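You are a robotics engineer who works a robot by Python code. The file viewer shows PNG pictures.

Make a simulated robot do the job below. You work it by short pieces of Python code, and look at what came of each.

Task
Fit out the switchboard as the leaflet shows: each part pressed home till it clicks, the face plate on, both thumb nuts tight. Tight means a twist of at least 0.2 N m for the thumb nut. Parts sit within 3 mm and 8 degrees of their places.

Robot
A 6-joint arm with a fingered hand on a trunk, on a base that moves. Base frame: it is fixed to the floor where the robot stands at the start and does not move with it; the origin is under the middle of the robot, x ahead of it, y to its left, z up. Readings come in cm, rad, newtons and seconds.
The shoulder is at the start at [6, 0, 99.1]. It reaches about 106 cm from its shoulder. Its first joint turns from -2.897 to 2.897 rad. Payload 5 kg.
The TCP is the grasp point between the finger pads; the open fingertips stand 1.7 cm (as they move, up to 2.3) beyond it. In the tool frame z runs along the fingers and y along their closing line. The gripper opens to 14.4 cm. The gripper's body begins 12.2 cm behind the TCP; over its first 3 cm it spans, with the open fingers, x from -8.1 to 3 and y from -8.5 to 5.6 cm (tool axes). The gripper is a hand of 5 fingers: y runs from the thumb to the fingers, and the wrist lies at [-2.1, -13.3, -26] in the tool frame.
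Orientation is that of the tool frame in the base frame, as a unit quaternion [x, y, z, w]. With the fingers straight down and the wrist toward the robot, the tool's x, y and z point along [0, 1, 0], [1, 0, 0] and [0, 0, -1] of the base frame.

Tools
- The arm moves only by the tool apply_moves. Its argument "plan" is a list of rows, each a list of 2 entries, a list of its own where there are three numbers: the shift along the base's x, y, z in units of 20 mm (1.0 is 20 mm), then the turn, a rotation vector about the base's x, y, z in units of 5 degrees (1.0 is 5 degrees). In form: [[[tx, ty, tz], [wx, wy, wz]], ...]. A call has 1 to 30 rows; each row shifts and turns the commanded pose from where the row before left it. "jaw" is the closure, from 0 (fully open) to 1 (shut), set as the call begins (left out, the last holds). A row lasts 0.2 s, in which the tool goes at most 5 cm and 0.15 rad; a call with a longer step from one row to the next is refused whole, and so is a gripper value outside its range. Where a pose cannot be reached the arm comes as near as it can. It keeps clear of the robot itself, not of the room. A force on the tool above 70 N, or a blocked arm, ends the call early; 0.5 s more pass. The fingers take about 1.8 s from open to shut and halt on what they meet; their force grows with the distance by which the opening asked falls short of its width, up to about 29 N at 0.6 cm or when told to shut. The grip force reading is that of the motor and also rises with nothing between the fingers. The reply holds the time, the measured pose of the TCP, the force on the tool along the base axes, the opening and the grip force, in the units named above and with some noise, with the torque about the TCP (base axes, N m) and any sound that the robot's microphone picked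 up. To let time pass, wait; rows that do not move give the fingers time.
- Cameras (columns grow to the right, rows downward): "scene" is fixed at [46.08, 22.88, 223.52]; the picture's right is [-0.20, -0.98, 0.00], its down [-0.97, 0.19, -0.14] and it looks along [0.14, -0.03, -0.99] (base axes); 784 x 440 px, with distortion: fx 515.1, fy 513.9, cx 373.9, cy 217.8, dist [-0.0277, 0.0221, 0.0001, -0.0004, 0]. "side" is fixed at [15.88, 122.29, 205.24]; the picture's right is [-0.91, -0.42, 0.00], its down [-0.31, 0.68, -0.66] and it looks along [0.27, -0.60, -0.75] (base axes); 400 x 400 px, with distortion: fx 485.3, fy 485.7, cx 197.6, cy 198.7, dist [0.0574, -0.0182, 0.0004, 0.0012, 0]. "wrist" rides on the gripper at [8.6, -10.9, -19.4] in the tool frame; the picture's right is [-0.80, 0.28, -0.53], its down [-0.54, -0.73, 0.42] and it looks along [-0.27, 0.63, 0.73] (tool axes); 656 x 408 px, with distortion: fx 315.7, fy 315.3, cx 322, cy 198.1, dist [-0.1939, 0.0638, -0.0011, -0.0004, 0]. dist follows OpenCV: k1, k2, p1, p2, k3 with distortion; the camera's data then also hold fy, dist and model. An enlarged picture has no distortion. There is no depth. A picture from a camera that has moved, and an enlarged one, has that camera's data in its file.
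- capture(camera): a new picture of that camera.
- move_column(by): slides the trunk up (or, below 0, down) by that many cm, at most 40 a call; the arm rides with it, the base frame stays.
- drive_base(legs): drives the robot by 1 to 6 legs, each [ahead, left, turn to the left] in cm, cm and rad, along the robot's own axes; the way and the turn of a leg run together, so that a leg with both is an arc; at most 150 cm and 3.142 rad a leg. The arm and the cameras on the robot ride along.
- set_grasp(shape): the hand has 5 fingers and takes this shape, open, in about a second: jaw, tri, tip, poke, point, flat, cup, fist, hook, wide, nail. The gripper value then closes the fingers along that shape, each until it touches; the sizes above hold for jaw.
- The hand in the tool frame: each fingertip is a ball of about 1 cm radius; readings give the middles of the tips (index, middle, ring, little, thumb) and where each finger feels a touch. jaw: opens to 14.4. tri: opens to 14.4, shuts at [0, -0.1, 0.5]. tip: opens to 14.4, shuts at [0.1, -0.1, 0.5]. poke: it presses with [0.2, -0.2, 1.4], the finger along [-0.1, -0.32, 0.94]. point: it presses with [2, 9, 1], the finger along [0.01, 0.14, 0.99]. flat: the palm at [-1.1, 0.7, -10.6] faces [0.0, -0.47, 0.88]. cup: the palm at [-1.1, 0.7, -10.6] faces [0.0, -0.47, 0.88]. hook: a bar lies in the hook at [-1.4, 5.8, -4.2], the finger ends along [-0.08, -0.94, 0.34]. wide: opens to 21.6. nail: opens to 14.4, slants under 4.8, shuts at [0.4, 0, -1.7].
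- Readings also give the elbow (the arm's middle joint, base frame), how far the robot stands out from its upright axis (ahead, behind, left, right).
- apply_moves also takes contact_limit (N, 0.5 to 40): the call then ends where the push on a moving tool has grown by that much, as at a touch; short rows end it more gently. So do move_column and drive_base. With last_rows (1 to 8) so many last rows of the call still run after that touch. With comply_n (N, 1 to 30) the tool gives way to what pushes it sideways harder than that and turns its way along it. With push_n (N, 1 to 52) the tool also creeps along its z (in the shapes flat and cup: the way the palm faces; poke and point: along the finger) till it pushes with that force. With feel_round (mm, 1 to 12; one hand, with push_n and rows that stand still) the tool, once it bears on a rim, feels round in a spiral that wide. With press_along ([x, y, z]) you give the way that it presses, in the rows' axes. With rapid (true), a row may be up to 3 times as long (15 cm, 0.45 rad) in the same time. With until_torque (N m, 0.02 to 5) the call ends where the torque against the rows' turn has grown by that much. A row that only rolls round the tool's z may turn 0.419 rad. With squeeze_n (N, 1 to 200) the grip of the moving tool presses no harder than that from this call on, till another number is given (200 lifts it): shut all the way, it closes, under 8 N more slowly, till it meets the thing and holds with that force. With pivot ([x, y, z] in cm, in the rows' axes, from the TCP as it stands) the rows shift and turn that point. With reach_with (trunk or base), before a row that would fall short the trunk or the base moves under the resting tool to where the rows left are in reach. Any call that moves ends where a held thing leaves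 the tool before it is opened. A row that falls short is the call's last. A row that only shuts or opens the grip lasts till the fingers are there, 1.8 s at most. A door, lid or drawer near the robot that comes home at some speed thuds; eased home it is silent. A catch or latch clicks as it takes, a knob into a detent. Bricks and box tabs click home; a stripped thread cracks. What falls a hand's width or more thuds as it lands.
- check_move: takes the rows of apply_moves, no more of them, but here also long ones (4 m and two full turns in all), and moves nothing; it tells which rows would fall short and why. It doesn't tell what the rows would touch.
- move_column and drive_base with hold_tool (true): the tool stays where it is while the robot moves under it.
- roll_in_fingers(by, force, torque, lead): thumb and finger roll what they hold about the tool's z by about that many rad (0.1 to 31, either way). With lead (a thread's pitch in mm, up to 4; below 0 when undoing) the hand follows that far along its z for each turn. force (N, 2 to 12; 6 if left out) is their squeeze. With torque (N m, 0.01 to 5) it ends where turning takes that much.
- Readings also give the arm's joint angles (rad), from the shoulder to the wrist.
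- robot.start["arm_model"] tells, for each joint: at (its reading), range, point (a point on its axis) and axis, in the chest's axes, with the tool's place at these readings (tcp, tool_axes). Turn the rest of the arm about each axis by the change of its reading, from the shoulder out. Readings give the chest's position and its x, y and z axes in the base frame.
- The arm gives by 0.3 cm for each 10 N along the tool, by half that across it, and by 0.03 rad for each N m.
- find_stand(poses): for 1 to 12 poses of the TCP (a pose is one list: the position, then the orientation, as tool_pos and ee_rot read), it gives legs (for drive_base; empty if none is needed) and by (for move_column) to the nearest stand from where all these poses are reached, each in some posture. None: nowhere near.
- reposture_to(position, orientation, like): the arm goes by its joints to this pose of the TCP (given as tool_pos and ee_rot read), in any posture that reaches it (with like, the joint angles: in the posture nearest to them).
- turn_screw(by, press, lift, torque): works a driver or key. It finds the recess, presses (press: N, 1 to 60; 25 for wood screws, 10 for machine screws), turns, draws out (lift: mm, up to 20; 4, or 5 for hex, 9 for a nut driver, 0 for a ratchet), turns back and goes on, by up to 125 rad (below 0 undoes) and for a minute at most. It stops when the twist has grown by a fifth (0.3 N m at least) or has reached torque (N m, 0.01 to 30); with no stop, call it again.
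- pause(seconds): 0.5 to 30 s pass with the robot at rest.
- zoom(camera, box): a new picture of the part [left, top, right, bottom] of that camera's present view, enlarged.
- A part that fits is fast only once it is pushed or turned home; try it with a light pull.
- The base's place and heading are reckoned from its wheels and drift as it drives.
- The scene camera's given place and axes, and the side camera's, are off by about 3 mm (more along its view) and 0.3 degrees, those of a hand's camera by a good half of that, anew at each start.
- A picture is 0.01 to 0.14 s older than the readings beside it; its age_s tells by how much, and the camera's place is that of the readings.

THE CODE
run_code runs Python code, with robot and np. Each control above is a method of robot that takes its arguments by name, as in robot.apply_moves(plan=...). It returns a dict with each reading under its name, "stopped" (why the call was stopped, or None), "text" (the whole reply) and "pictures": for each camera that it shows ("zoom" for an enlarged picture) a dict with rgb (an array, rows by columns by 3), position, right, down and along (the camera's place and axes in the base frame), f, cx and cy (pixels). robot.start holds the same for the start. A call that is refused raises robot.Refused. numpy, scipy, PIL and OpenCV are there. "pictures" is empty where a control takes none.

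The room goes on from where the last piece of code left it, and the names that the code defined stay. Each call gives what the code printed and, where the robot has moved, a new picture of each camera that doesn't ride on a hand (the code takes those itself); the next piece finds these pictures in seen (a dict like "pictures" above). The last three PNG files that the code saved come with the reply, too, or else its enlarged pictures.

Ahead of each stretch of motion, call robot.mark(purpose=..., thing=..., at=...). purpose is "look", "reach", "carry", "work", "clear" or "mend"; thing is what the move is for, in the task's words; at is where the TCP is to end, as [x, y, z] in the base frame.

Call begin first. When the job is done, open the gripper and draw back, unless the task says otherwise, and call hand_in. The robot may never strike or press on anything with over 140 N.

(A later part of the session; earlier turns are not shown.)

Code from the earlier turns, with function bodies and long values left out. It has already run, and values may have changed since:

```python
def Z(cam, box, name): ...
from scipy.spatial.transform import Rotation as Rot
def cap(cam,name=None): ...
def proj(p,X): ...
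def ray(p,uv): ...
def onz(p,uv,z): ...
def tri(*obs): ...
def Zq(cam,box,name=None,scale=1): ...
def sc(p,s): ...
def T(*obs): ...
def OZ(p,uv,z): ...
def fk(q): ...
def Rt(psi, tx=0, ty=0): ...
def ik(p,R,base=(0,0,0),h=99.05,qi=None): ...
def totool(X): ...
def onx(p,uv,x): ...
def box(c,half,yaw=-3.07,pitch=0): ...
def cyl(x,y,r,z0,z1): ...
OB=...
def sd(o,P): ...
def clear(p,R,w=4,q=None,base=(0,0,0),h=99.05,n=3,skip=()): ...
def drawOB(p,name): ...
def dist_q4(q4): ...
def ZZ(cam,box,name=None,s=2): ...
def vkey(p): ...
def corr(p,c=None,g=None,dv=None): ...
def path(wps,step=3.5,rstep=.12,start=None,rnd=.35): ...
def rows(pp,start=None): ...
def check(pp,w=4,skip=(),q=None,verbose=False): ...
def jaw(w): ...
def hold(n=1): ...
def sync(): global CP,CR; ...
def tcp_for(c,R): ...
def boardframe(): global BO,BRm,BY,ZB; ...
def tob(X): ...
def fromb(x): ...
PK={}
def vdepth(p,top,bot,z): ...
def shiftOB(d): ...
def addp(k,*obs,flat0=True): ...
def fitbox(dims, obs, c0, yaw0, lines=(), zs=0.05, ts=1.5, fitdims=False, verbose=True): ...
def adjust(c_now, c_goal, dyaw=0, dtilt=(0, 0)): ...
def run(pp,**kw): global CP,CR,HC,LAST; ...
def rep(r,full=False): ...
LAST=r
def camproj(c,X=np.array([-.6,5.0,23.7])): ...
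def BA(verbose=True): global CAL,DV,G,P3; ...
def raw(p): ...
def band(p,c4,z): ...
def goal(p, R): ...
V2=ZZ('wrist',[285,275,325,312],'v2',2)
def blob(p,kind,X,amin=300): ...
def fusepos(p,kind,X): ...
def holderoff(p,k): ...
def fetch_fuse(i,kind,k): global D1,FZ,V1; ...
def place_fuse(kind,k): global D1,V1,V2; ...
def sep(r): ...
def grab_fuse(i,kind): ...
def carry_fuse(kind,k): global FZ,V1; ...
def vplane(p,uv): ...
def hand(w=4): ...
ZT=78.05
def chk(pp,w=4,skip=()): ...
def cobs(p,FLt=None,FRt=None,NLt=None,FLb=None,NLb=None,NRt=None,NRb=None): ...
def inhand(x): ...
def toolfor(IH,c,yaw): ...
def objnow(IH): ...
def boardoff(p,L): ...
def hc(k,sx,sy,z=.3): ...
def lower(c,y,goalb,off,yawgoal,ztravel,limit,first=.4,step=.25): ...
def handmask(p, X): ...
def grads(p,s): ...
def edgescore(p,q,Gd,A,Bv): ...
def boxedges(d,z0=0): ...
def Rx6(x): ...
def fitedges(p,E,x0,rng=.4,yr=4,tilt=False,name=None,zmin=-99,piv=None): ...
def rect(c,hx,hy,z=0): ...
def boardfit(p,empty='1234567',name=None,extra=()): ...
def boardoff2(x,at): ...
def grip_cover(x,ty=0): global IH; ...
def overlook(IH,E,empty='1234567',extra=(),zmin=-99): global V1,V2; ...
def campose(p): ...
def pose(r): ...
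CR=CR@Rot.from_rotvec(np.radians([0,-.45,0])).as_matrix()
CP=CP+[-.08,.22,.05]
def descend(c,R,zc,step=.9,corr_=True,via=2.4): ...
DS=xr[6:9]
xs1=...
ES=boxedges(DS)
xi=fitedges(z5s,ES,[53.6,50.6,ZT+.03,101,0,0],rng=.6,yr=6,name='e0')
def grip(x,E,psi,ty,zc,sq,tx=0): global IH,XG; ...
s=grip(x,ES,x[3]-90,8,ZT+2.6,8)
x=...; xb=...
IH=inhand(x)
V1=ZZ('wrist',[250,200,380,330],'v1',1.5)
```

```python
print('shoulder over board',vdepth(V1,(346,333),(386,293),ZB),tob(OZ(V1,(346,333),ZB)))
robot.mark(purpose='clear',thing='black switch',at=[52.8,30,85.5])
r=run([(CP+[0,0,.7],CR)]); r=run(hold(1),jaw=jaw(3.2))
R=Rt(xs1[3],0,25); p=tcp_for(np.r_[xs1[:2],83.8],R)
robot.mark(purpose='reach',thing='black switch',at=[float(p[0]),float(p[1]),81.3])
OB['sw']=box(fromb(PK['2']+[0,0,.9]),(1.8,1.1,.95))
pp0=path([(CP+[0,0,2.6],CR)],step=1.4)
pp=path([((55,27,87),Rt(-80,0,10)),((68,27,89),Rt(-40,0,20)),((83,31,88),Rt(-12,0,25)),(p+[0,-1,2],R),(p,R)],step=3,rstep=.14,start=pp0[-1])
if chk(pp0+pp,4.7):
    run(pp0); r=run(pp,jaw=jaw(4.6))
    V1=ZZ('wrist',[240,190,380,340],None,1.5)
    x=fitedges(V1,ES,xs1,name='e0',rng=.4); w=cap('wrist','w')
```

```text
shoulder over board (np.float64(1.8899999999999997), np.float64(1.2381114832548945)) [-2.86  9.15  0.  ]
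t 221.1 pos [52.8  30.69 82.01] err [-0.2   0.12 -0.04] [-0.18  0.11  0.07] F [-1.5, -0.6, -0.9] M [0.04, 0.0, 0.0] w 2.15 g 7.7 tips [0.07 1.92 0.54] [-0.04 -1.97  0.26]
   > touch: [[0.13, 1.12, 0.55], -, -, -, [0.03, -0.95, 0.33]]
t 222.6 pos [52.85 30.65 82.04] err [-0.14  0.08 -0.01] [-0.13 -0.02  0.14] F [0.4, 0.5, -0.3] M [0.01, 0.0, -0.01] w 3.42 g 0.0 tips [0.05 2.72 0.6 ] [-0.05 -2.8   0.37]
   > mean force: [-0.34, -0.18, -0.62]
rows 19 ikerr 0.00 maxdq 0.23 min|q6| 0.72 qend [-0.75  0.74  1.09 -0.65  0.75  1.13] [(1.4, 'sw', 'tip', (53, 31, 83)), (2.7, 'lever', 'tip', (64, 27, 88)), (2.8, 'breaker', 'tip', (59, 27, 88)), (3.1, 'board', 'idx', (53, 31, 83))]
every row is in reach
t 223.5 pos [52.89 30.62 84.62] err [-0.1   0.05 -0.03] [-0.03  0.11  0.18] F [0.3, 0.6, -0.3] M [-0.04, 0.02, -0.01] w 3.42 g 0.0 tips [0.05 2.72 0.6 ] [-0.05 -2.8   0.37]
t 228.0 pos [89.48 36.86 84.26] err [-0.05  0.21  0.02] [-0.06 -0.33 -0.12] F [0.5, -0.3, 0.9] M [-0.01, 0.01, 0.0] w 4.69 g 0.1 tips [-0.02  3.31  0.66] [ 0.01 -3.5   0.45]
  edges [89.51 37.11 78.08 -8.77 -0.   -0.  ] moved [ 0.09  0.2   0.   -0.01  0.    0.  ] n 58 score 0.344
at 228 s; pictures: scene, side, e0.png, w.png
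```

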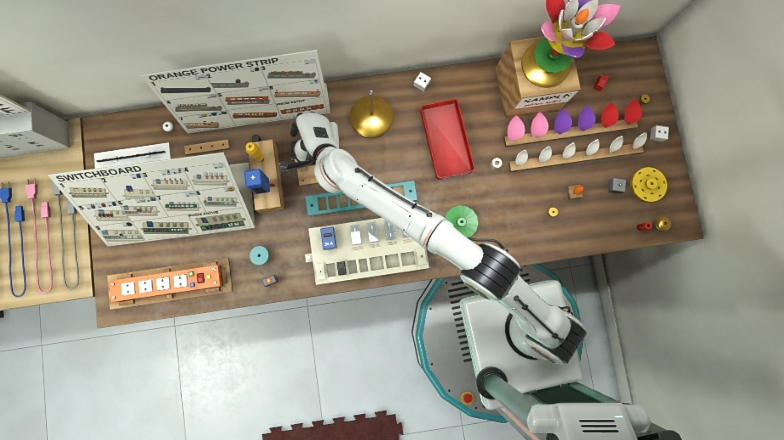

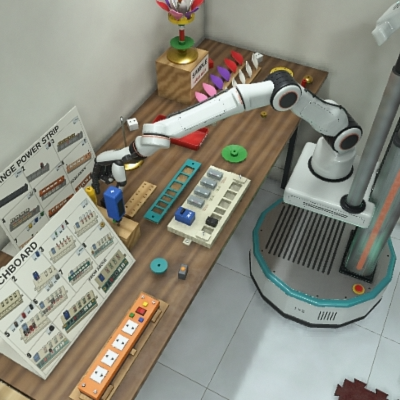

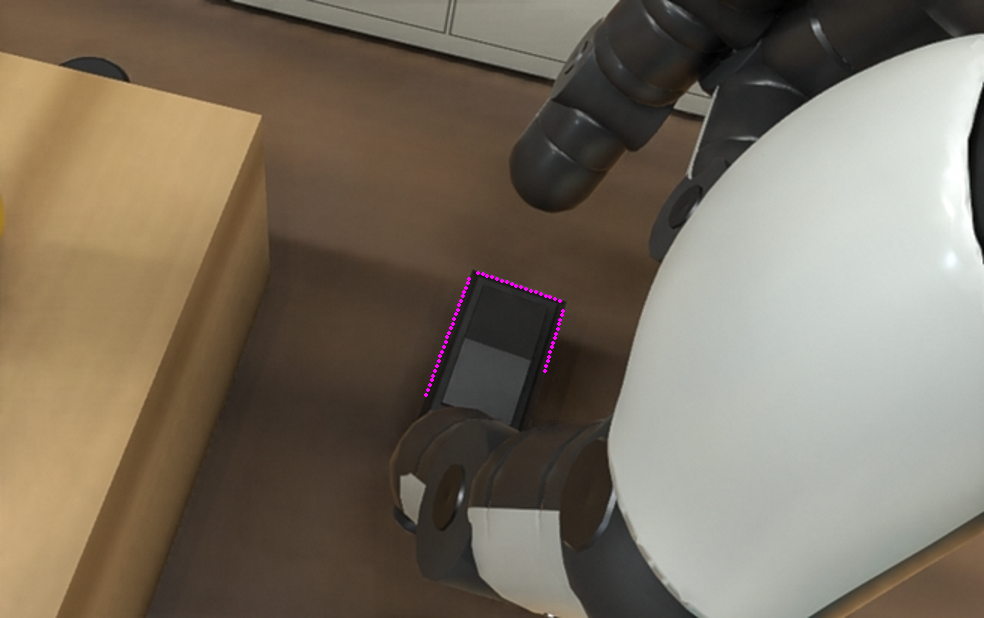

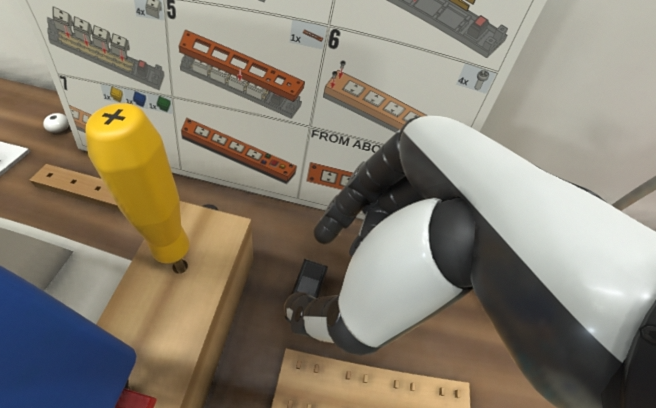

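```python
KN1=ZZ('wrist',[20,60,340,300],'kn1',2)
D1=ZZ('side',[188,205,228,245],'d1',2); S1=ZZ('scene',[305,245,385,290],'s1',1.5)
```

```text
at 228 s; pictures: kn1.png, d1.png, s1.png
```

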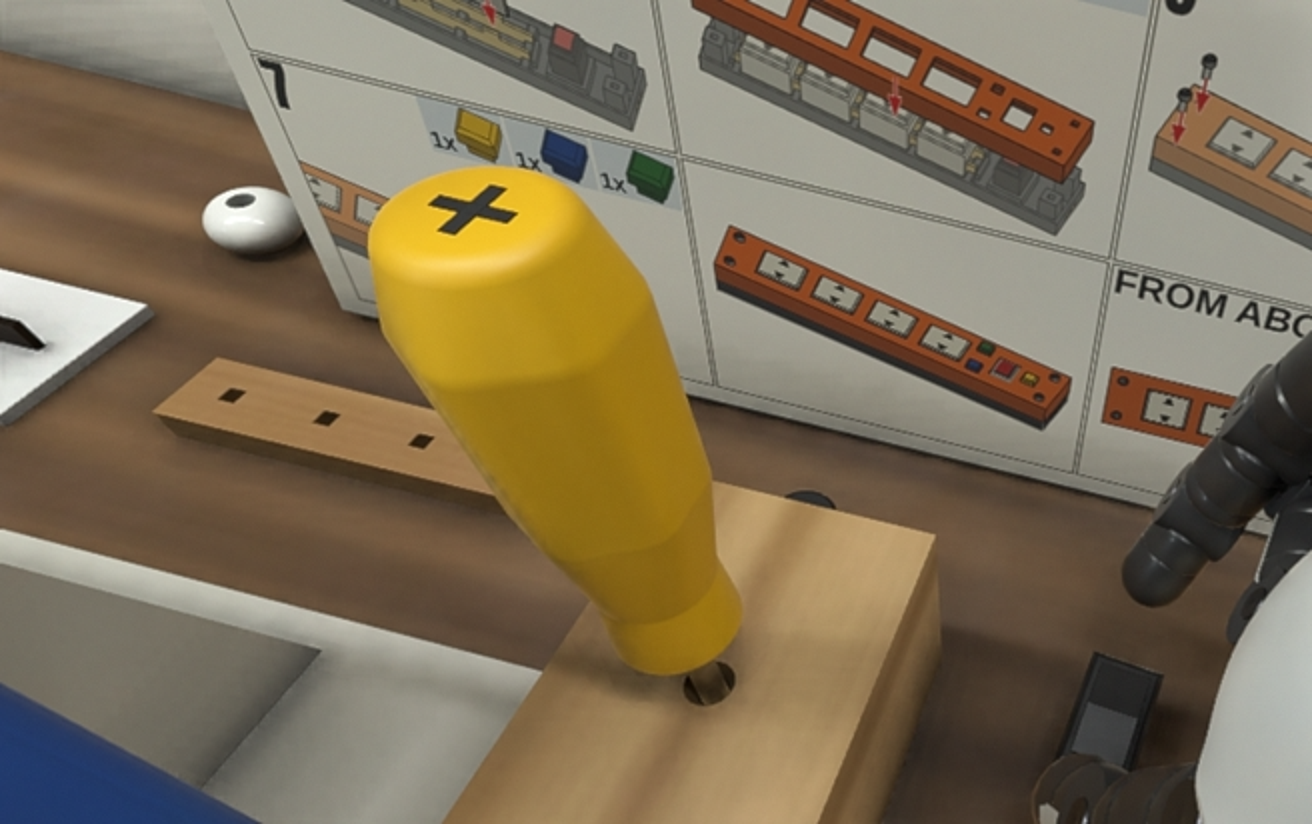

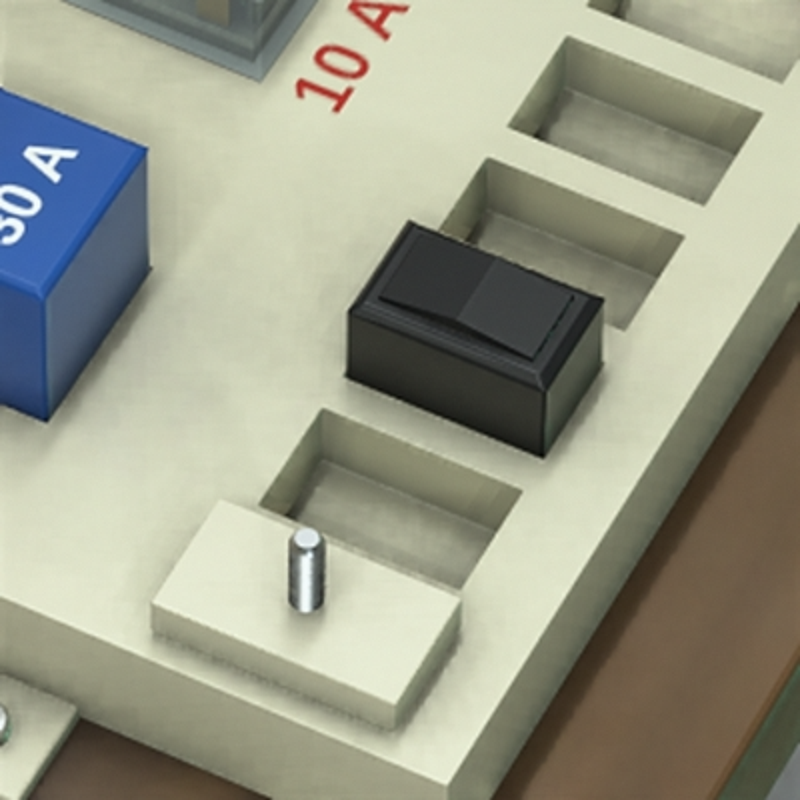

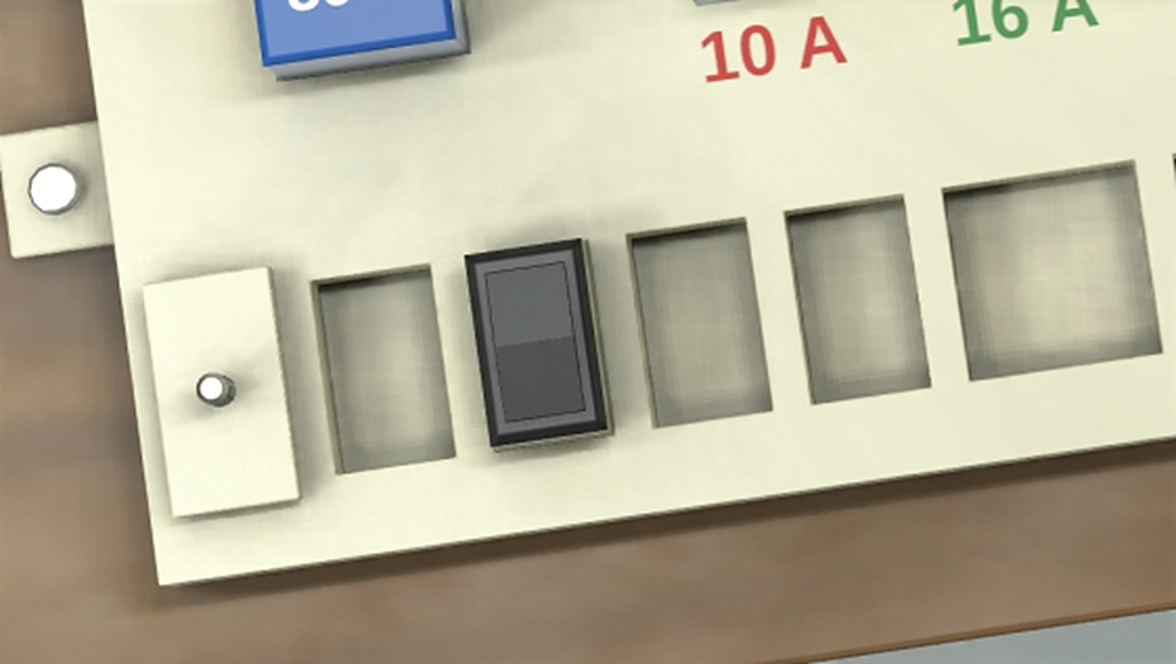

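```python
print('shoulder',vdepth(D1,(543,457),(542,391),ZB),'pocket',vdepth(D1,(324,407),(326,458),ZB),vdepth(D1,(567,37),(567,88),ZB),'pad',vdepth(D1,(395,727),(395,700),ZB),'breaker',vdepth(D1,(47,422),(44,300),ZB))
s=grip(x,ES,x[3],25,ZT+2.78,8)
if 4.8<s<5.8:
    p,R=toolfor(IH,fromb(PK['1']+[0,0,1.0]),BY)
    robot.mark(purpose='carry',thing='black switch',at=[float(p[0]),float(p[1]),82.3])
    pp=path([(CP+[0,-.3,3.5],CR),((83,32,88.5),CR),((66,31,90),R),(p+[1,0,4],R),(p+[0,0,2],R),(p,R)],step=2.8,rstep=.14)
    if chk(pp,3.6):
        r=run(pp); x,xb=overlook(IH,ES,'134567',extra=rect((0,0),7.87,15.78)); print(tob(x[:3]),boardoff2(xb,PK['1']))
```

```text
shoulder (np.float64(1.7400000000000002), np.float64(3.641264464208184)) pocket (np.float64(-1.3599999999999999), np.float64(2.623168835568258)) (np.float64(-1.3399999999999999), np.float64(2.0859162897797154)) pad (np.float64(0.7200000000000002), np.float64(0.6142698114006189)) breaker (np.float64(3.0), np.float64(7.465236886052817))
  clear [(4.0, 'stand', 'tip'), (4.4, 'blue', 'cam'), (5.1, 'leaf2', 'idx')]
t 229.4 pos [89.63 36.81 81.3 ] err [-0.03  0.11  0.03] [-0.09 -0.44 -0.18] F [-0.3, 0.5, 0.5] M [0.01, 0.01, 0.04] w 4.69 g 0.1 tips [-0.02  3.31  0.66] [ 0.01 -3.5   0.45]
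t 231.4 pos [89.64 36.8  81.32] err [-0.02  0.1   0.05] [-0.08 -0.44 -0.2 ] F [0.5, -0.6, -0.2] M [-0.03, 0.0, 0.0] w 3.21 g 7.7 tips [-0.01  2.41  0.59] [-0.03 -2.81  0.43]
   > mean force: [-0.22, -0.15, 0.23]
   > touch: [[-0.03, 1.73, 0.58], -, -, -, [0.04, -1.83, 0.43]]
  edges [89.37 37.04 78.08 -9.17  2.17  3.22] moved [-0.14 -0.07  0.   -0.39  2.18  3.23] n 72 score 0.251
in hand [-1.19 -0.32  3.01] sep 5.220000000000001
rows 18 ikerr 0.00 maxdq 0.11 min|q6| 0.67 qend [-1.27  0.09  2.04 -1.24  0.83  1.94] [(1.8, 'sw', 'tip', (53, 34, 85)), (1.9, 'breaker', 'tip', (53, 34, 85)), (3.5, 'lever', 'tip', (59, 32, 89)), (4.2, 'stand', 'tip', (90, 37, 83))]
every row is in reach
t 236.0 pos [53.15 33.69 84.6 ] err [-0.19  0.17  0.03] [-0.23 -0.05  0.08] F [0.1, 0.5, 0.4] M [0.02, 0.03, 0.0] w 3.22 g 7.9 tips [-0.01  2.41  0.59] [-0.03 -2.81  0.43]
   > touch: [[0.03, 1.7, 0.58], -, -, -, [-0.06, -1.84, 0.4]]
  edges [53.   33.73 81.36 -3.32 -1.35  1.69] moved [-0.06 -0.05  0.   -0.29 -1.12  1.74] n 63 score 0.541
  edges [56.99 22.4  80.33 -3.07  0.    0.  ] moved [-0.14  0.11  0.    0.04  0.    0.  ] n 342 score 0.373
[-4.75 11.19  1.03] [-0.16  0.09  0.  ]
at 236 s; pictures: scene, side, e0.png, e1.png, e2.png
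```

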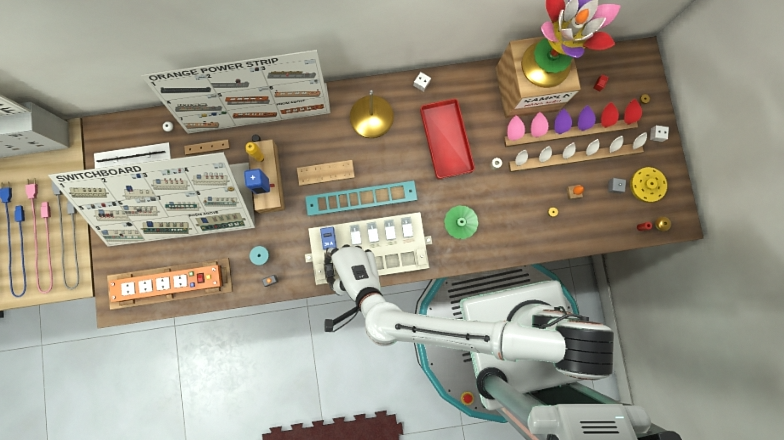

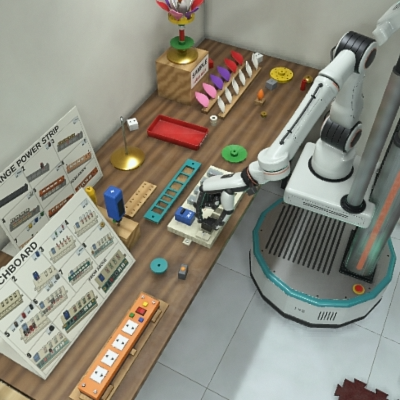

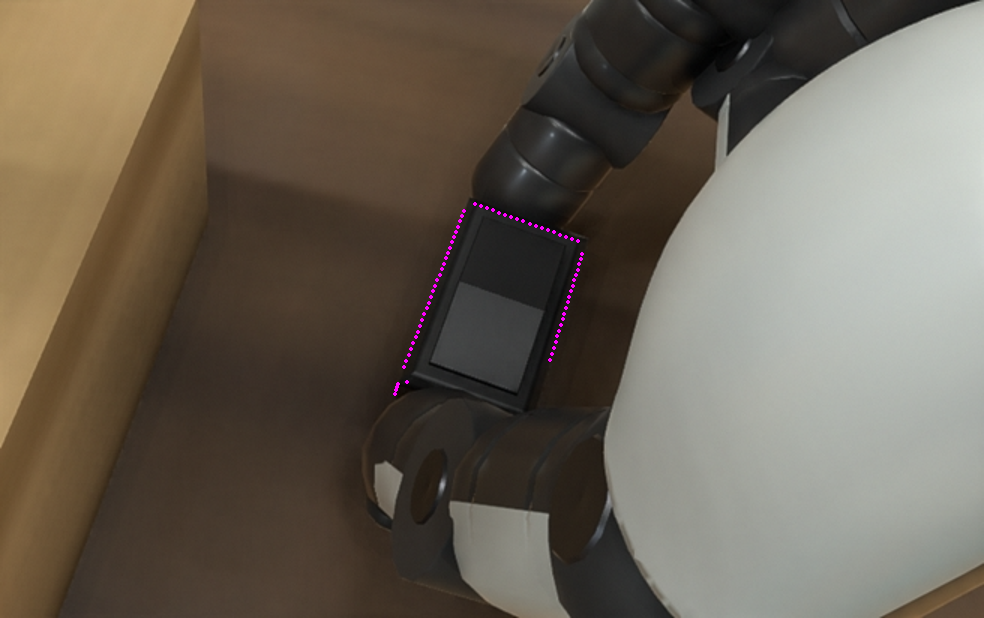

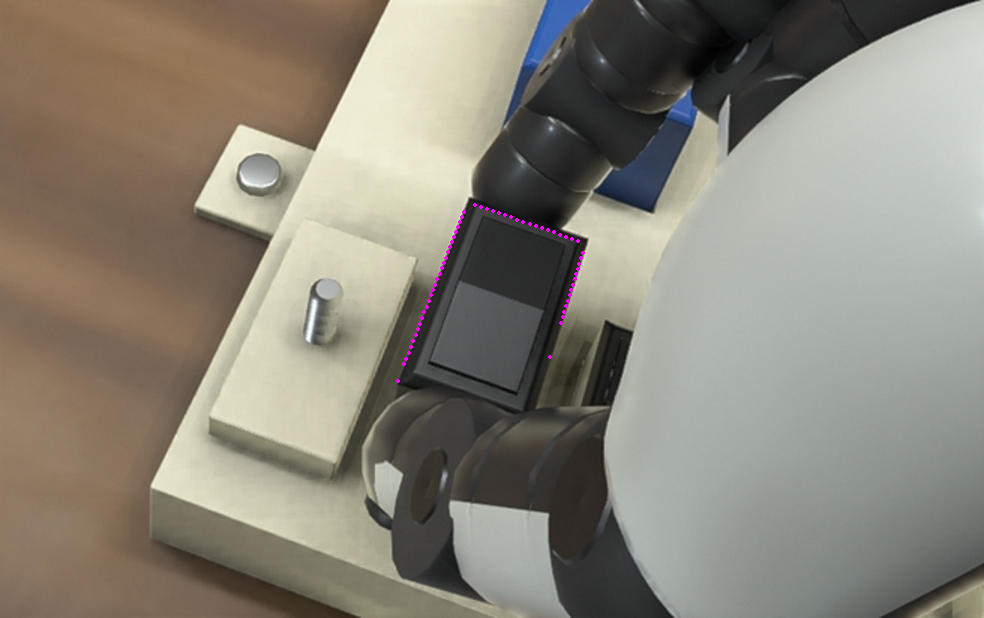

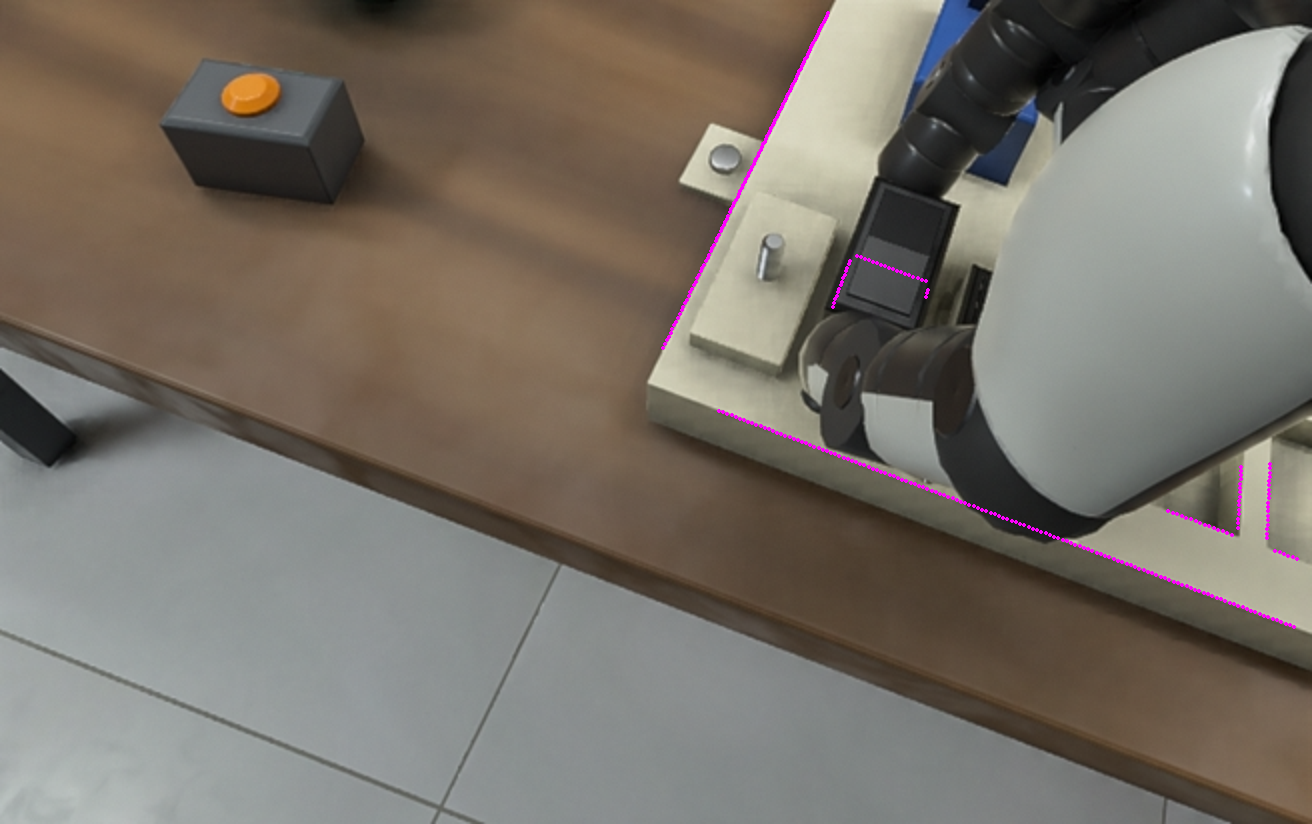

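```python
Ro=Rot.from_euler('z',XG[3],degrees=True).as_matrix(); RG=Rx6(XG)@IH[1].T   # tool at grasp
tp,tR=pose(LAST); Rn=tR@RG.T@Ro; yy=np.degrees(np.arctan2(Rn[1,0],Rn[0,0])); tl=np.degrees(Rot.from_matrix(Rn@Rot.from_euler('z',yy,degrees=True).as_matrix().T).as_rotvec()); print('expected yaw, tilt',yy,tl)
top=np.array([onz(raw(V1),u,objnow(IH)[0][2]+2.88) for u in[(469,198),(587,238),(527,411),(398,381)]]); print(tob(top),tob(top.mean(0)-Rn[:,2]*2.88))
D1=ZZ('side',[185,200,225,240],'d1',2); S1=ZZ('scene',[305,245,365,290],'s1',1.5)
```

```text
expected yaw, tilt -2.971982045084942 [-2.05 -3.49 -0.06]
[[-2.83 12.35  3.91]
 [-2.77 10.17  3.91]
 [-6.25 10.27  3.91]
 [-6.54 12.36  3.91]] [-4.42 11.19  1.04]
at 236 s; pictures: d1.png, s1.png
```

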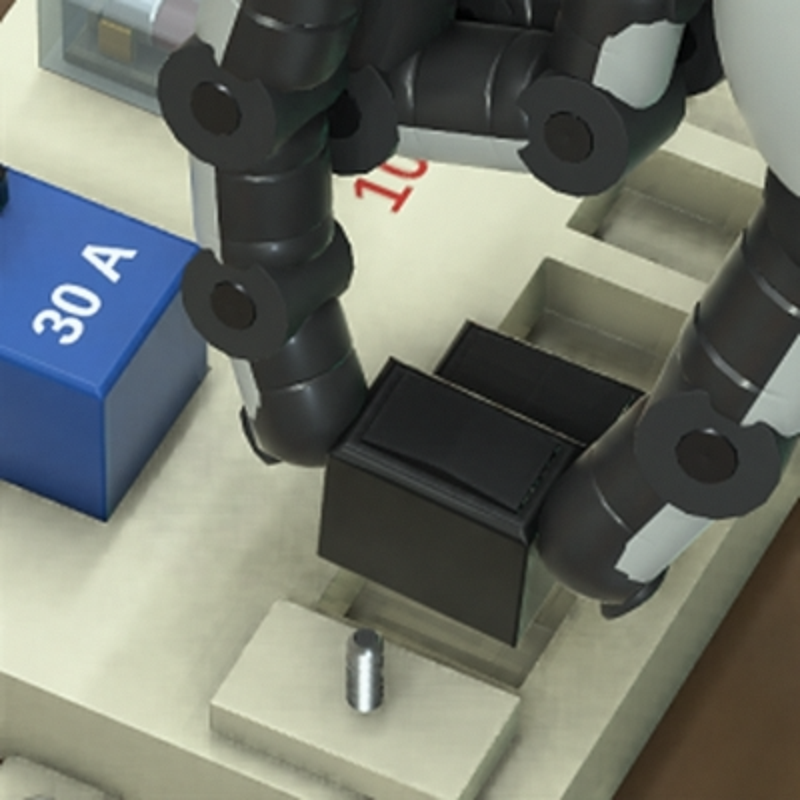

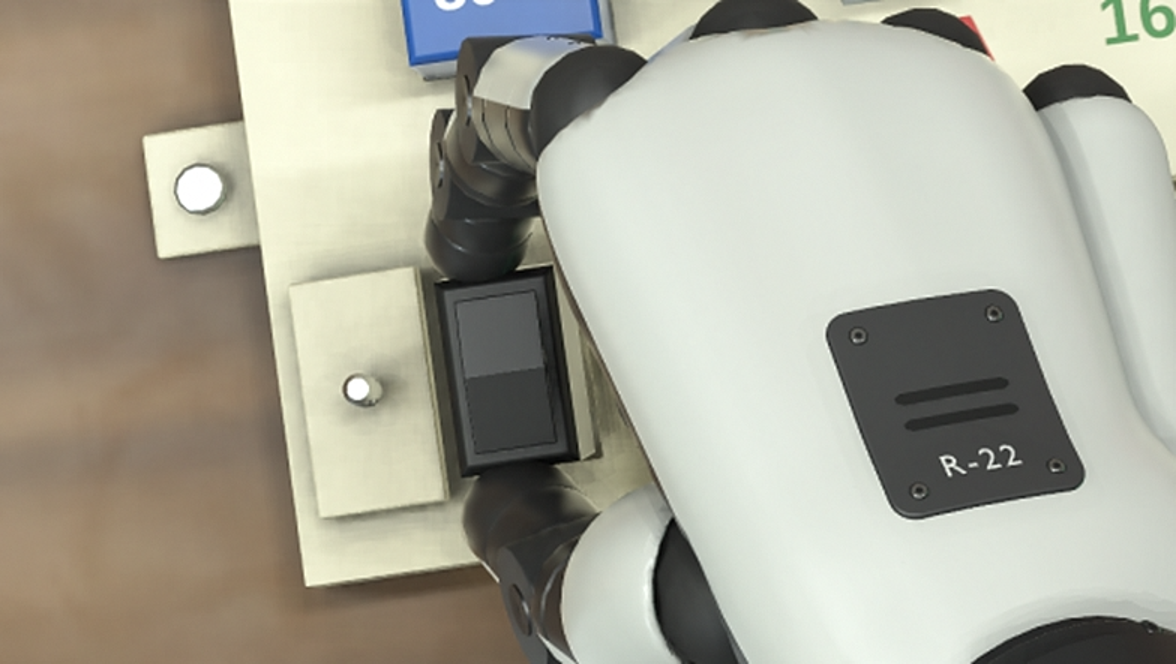

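```python
o=cobs(S1,(436,282),(551,266),(462,477),NRt=(579,459))+cobs(D1,(330,452),(391,357),(527,542),(318,553),(516,647))
xf=fitbox(DS,o,objnow(IH)[0],-3,ts=10,zs=.1); print(tob(xf[:3]),'refs',tob(OZ(S1,(357,388),ZB+2.38)),tob(OZ(D1,(365,637),ZB+2.38)),tob(P3['studL']))
```

```text
fit [53.27 33.64 81.46 -3.32 -1.49 -3.96] res [-0.6 -0.3  0.7 -0.7 -0.2 -0.   0.4  0.3 -0.6 -0.   0.2 -0.6  0.6  0.9  0.1  0.6  0.   0.1  1.1 -0.1 -0.4]
[-4.47 11.12  1.14] refs [-4.51 14.11  2.38] [-4.49 14.1   2.38] [-4.51 14.12  2.38]
at 236 s; pictures: none, as the robot has not moved
```

```python
robot.mark(purpose='work',thing='black switch',at=[53.4,33.5,82.3])
c=xf[:3]+BRm@[-.16,.09,0]
p,R=adjust(c,c+BRm@[-.03,-.02,0],.2,(1.7,3.8)); IH=inhand(np.r_[c,xf[3:]])
r=run(path([(p-[0,0,.5],R),(p-[0,0,3.1],R)],step=.25,rstep=.03),contact_limit=12)
print(tob(objnow(IH)[0]))
D1=ZZ('side',[185,200,225,240],'d1',2)
```

```text
t 239.4 pos [53.48 33.47 82.17] err [-0.04  0.06  0.02] [ 0.1   0.   -0.17] F [-0.5, 0.3, 0.6] M [-0.02, 0.03, -0.02] w 3.19 g 7.4 tips [-0.01  2.41  0.59] [-0.03 -2.81  0.43]
   > touch: [[-0.11, 1.72, 0.6], -, -, -, [-0.13, -2.15, 0.52]]
   > heard: snap
   > stopped in row 14: the force on the tool changed by as much as was asked; the commanded pose now lies on the row's line, as far along as the tool got
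[-4.5  11.1  -1.28]
at 239 s; pictures: scene, side, d1.png
```

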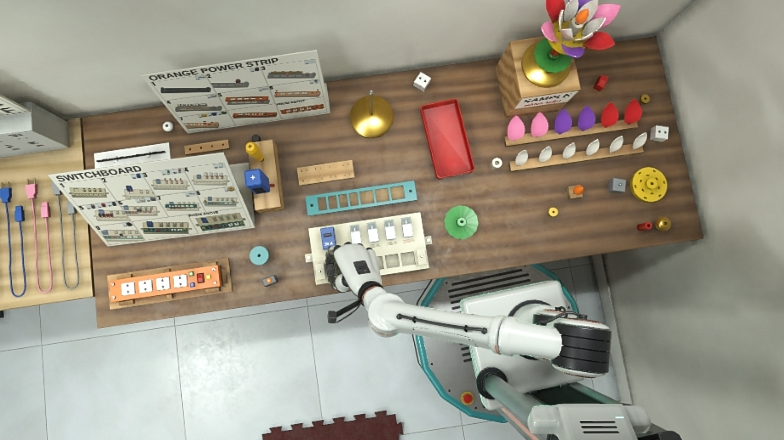

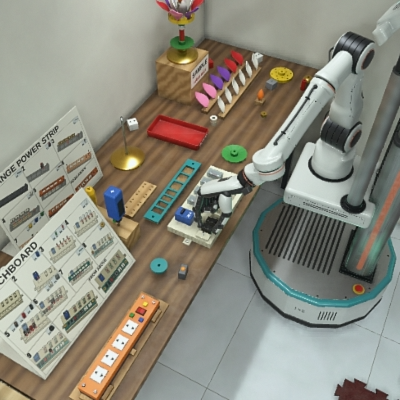

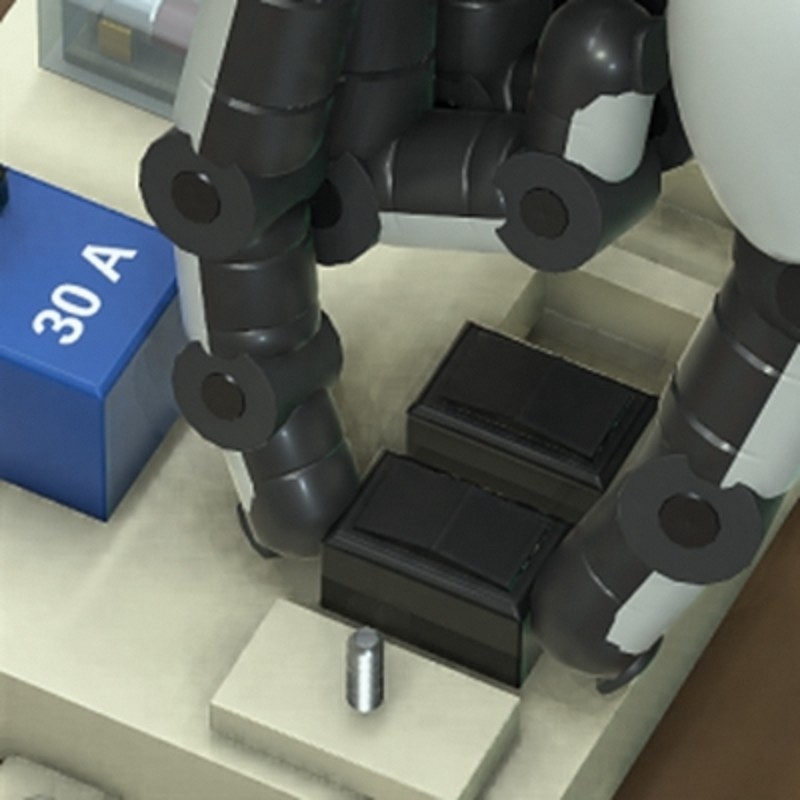

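```python
def grip(x,E,psi,ty,zc,sq,tx=0):
    global IH,XG,VG
    R=Rt(psi,tx,ty); r=descend(x,R,zc); r=run(hold(5),jaw=1,squeeze_n=sq)
    VG=ZZ('wrist',[250,200,380,330],None,1.5); XG=fitedges(VG,E,x,name='e0'); IH=inhand(XG); print('in hand',IH[0],'sep',sep(r))
    return sep(r)
robot.mark(purpose='clear',thing='black switch',at=[53.4,33.5,85.5])
r=run(hold(1),jaw=jaw(4.4))
OB['sw']=box(fromb((PK['2']+PK['1'])/2+[0,0,.9]),(1.8,2.6,1.0)); OB['studL']=cyl(*P3['studL'][:2],.35,ZB,ZB+2.4); OB['studR']=cyl(*P3['studR'][:2],.35,ZB,ZB+2.4)
R=Rt(xi[3]); p=tcp_for(np.r_[xi[:2],83.9],R)
robot.mark(purpose='reach',thing='indicator lamp',at=[float(p[0]),float(p[1]),81.3])
pp=path([(CP+[-.3,0,3.5],CR),((53,41,87.5),Rt(45,0,10)),(p+[0,-1,2],R),(p,R)],step=2.2,rstep=.14)
if chk(pp,4.4):
    r=run(pp)
    V1=ZZ('wrist',[240,190,380,340],None,1.5)
    x=fitedges(V1,ES,xi,name='e1',rng=.4)
    if np.linalg.norm(x[:2]-xi[:2])<.35:
        s=grip(x,ES,x[3],0,ZT+2.8,8)
```

```text
t 240.9 pos [53.34 33.41 82.2 ] err [-0.18  0.01  0.05] [ 0.11 -0.05 -0.14] F [-0.8, -0.5, -0.7] M [-0.02, -0.03, 0.0] w 4.45 g 0.0 tips [0.01 3.28 0.66] [-0.06 -3.37  0.46]
   > mean force: [0.01, 0.22, 0.57]
rows 17 ikerr 0.00 maxdq 0.29 min|q6| 0.58 qend [-1.05  0.71  1.05  0.21  1.08 -1.2 ] [(0.4, 'sw', 'tip', (53, 33, 83)), (0.7, 'breaker', 'idx', (53, 33, 83)), (2.8, 'board', 'idx', (53, 33, 83)), (2.8, 'covers', 'curl', (53, 33, 83))]
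every row is in reach
t 244.8 pos [53.59 51.17 84.28] err [-0.14  0.19 -0.12] [0.15 0.26 0.28] F [0.5, 0.3, -0.5] M [-0.01, 0.03, 0.0] w 4.44 g 0.1 tips [0.01 3.28 0.66] [-0.03 -3.32  0.41]
  edges [53.65 50.8  78.08 99.64  0.    0.  ] moved [-0.08 -0.02  0.   -0.63  0.    0.  ] n 164 score 0.293
  clear [(4.5, 'teal', 'tip'), (7.6, 'board', 'thumb'), (8.3, 'studL', 'thumb')]
t 246.2 pos [53.56 50.9  81.4 ] err [-0.2   0.07  0.  ] [0.07 0.46 0.34] F [-0.1, -0.5, -0.3] M [0.03, -0.03, -0.01] w 4.44 g 0.1 tips [0.01 3.28 0.66] [-0.03 -3.32  0.41]
t 248.2 pos [53.56 50.9  81.43] err [-0.2   0.08  0.03] [0.07 0.44 0.35] F [-0.2, -0.7, 0.0] M [0.0, 0.02, 0.02] w 2.89 g 7.9 tips [-0.02  2.5   0.57] [ 0.03 -2.78  0.41]
   > mean force: [0.09, -0.07, 0.07]
   > touch: [[-0.05, 1.75, 0.59], -, -, -, [-0.01, -1.98, 0.41]]
  edges [53.63 50.86 78.08 99.8   0.    0.  ] moved [-0.02  0.06  0.    0.17  0.    0.  ] n 147 score 0.305
in hand [-0.09 -0.06  3.34] sep 5.279999999999999
at 248 s; pictures: scene, side, e1.png, e0.png
```

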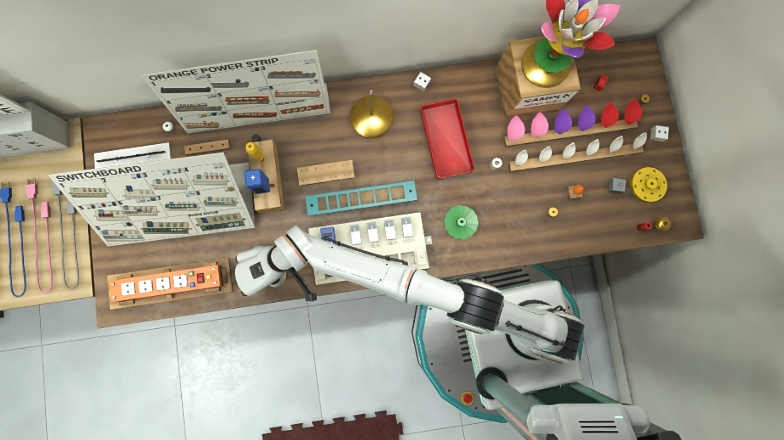

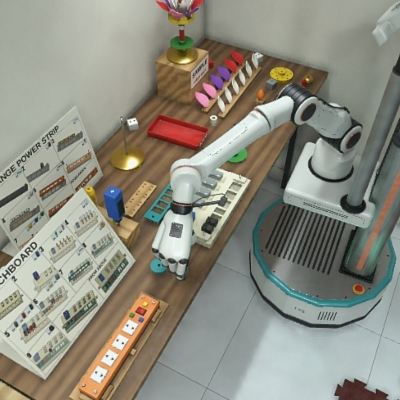

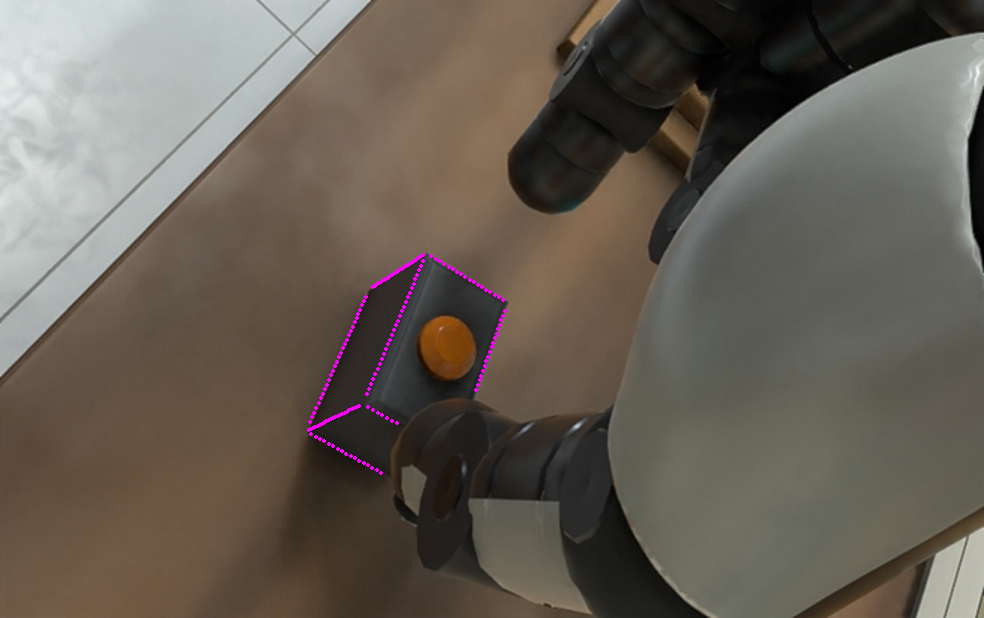

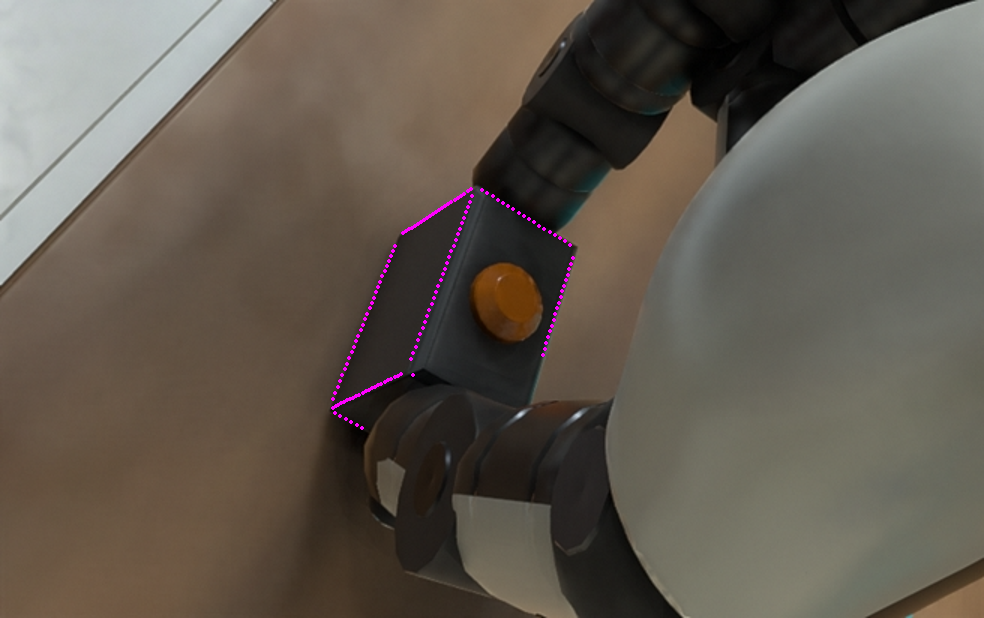

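```python
def padedges(s):
    return rect((-4.51,s*14.1),2.15,1.18,.72)
p,R=toolfor(IH,fromb(PK['4']+[0,0,.8]),BY)
robot.mark(purpose='carry',thing='indicator lamp',at=[float(p[0]),float(p[1]),82.3])
pp=path([(CP+[0,0,3],CR),((53.5,46,88),Rt(80)),((53.2,30,88.3),Rt(15)),(p+[0,.7,2.7],R),(p,R)],step=2.6,rstep=.13)
if chk(pp,3.6):
    r=run(pp); x,xb=overlook(IH,ES,'3567',extra=rect((0,0),7.87,15.78)); print(tob(x[:3]),boardoff2(xb,PK['4']))
```

```text
rows 17 ikerr 0.00 maxdq 0.25 min|q6| 0.72 qend [-1.25  0.09  1.94 -1.08  1.23  1.32] [(2.3, 'covers', 'tip', (53, 25, 84)), (4.0, 'breaker', 'tip', (53, 30, 88)), (4.0, 'studL', 'tip', (53, 41, 88)), (4.0, 'sw', 'tip', (53, 28, 88))]
every row is in reach
t 252.0 pos [52.69 24.89 84.52] err [-0.11  0.19  0.05] [-0.14 -0.13 -0.12] F [-0.1, 0.3, 0.4] M [0.04, -0.04, 0.01] w 2.86 g 8.0 tips [-0.02  2.5   0.57] [ 0.03 -2.78  0.41]
   > touch: [[0.0, 1.71, 0.59], -, -, -, [0.02, -1.84, 0.44]]
  edges [52.61 24.83 81.17 -3.    0.13  0.25] moved [-0.03  0.01 -0.    0.23  0.27  0.37] n 146 score 0.349
  edges [57.05 22.33 80.33 -3.22  0.    0.  ] moved [-0.08  0.04  0.   -0.1   0.    0.  ] n 457 score 0.357
[-4.65  2.28  0.85] [-0.08  0.04  0.  ]
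at 252 s; pictures: scene, side, e1.png, e2.png
```

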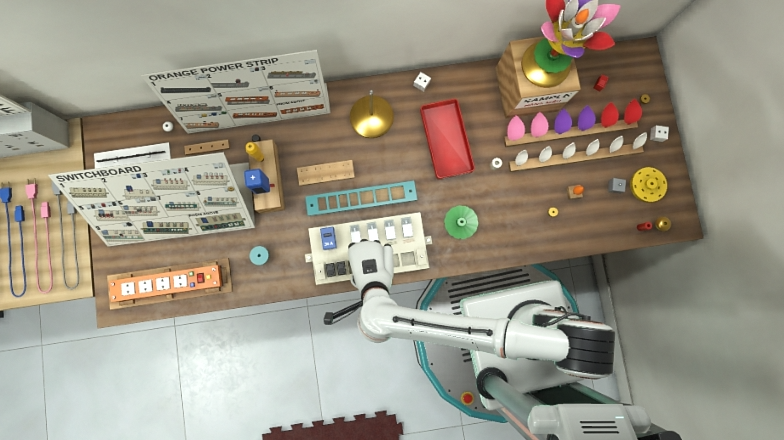

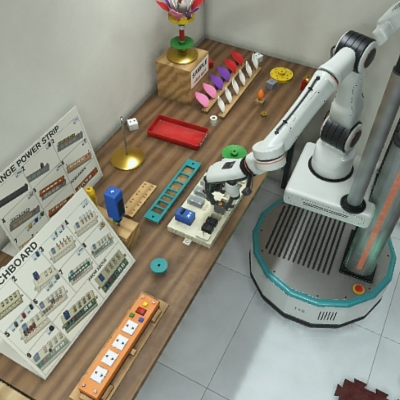

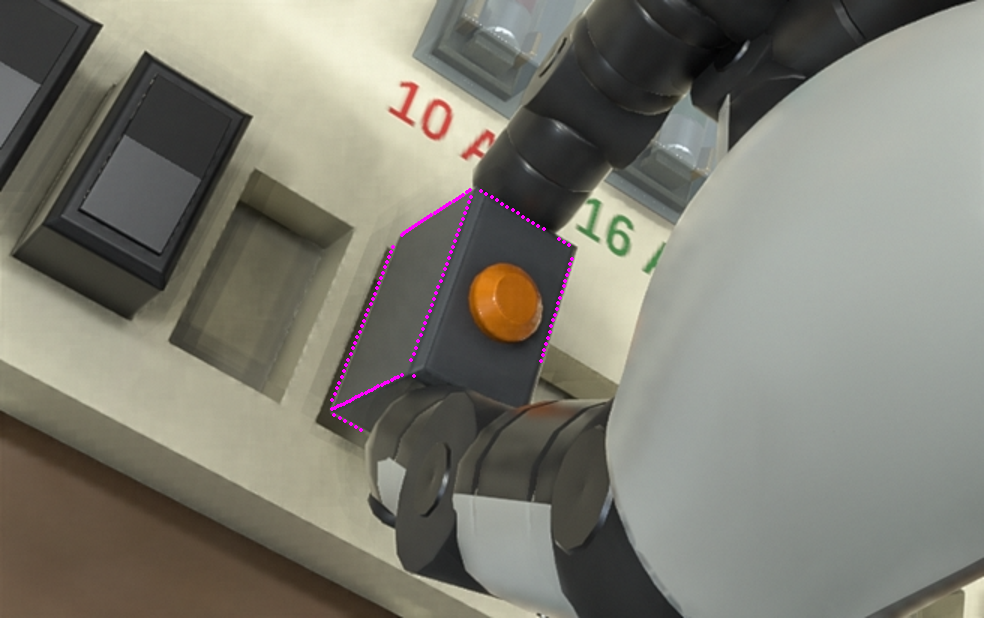

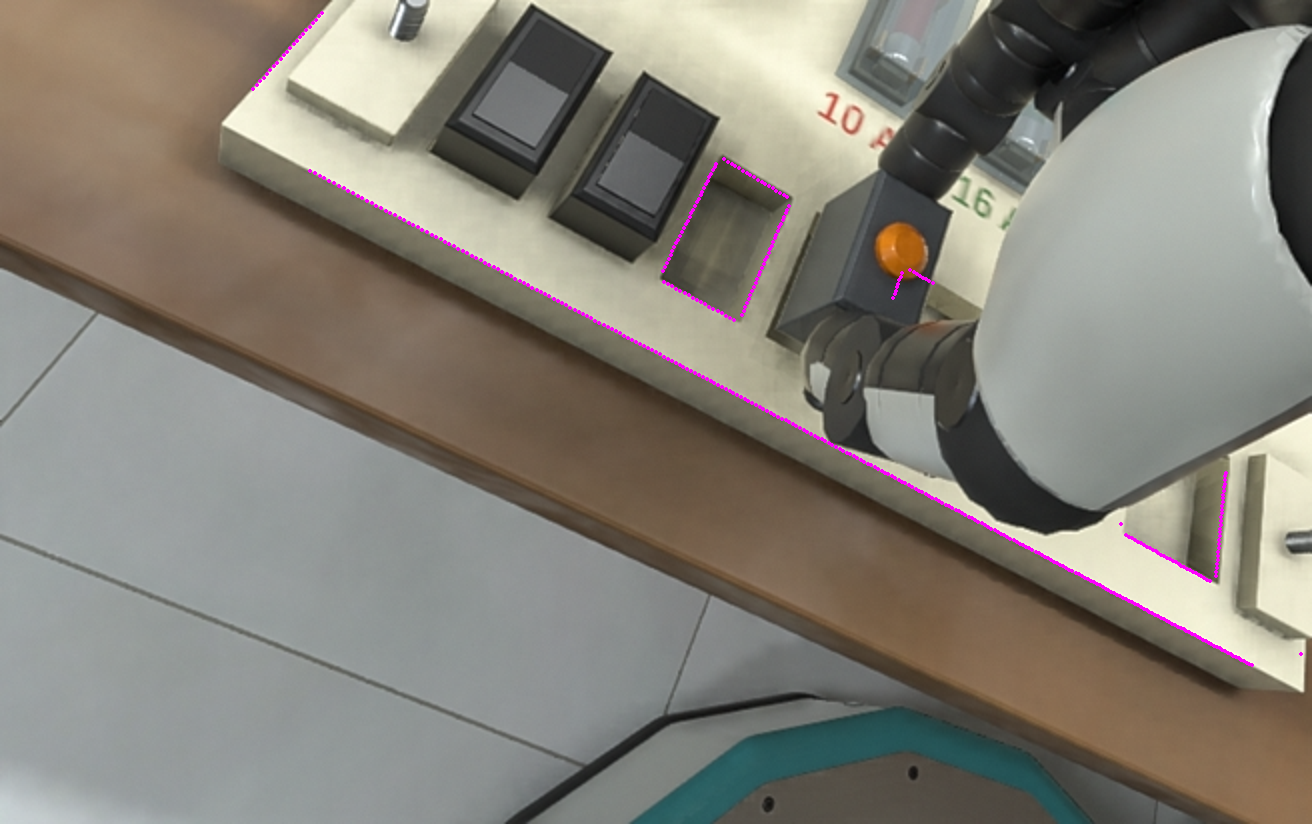

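```python
import inspect
IH=inhand(x)
robot.mark(purpose='work',thing='indicator lamp',at=[52.75,24.65,82.3])
r=lower(x[:3],x[3],PK['4'],boardoff2(xb,PK['4']),BY,2.9,12,first=.4)
print(r['text'][-600:])
c,y=objnow(IH); print(tob(c),y)
V=ZZ('wrist',[250,200,380,330],'a',1.5)
```

```text
shift [ 0.05 -0.14  0.  ] -0.11781806807103123
t 255.3 pos [52.82 24.62 82.24] err [-0.02  0.06 -0.12] [-0.08 -0.08  0.02] F [0.5, -1.6, 2.7] M [-0.03, -0.01, -0.02] w 2.83 g 9.0 tips [-0.02  2.5   0.57] [-0.08 -2.72  0.4 ]
   > touch: [[-0.06, 1.72, 0.62], -, -, -, [0.0, -1.86, 0.36]]
   > heard: snap
   > stopped in row 13: the force on the tool changed by as much as was asked; the commanded pose now lies on the row's line, as far along as the tool got
 0.62], -, -, -, [0.0, -1.86, 0.36]]
joint angles: [-1.248, 0.105, 0.0, 1.976, -1.08, 1.185, 1.384]
elbow: [27.39, -12.94, 124.87]
joints allow a turn about the tool's z of: [2.793, -0.873]
trunk travel left (down, up): [-31.0, 28.0]
robot x, y, heading: [19.13, -20.18, 0.003]
stands out: [40.1, 31.9, 55.8, 31.9]
chest position: [19.06, -20.07, 90.07]
chest axes: [[1.0, 0.0031, -0.0001], [-0.0031, 1.0, -0.0014], [0.0001, 0.0014, 1.0]]
heard: snap
stopped in row 13: the force on the tool changed by as much as was asked; the commanded pose now lies on the row's line, as far along as the tool got
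[-4.5   2.03 -1.43] -2.9873082932638826
at 255 s; pictures: scene, side, a.png
```

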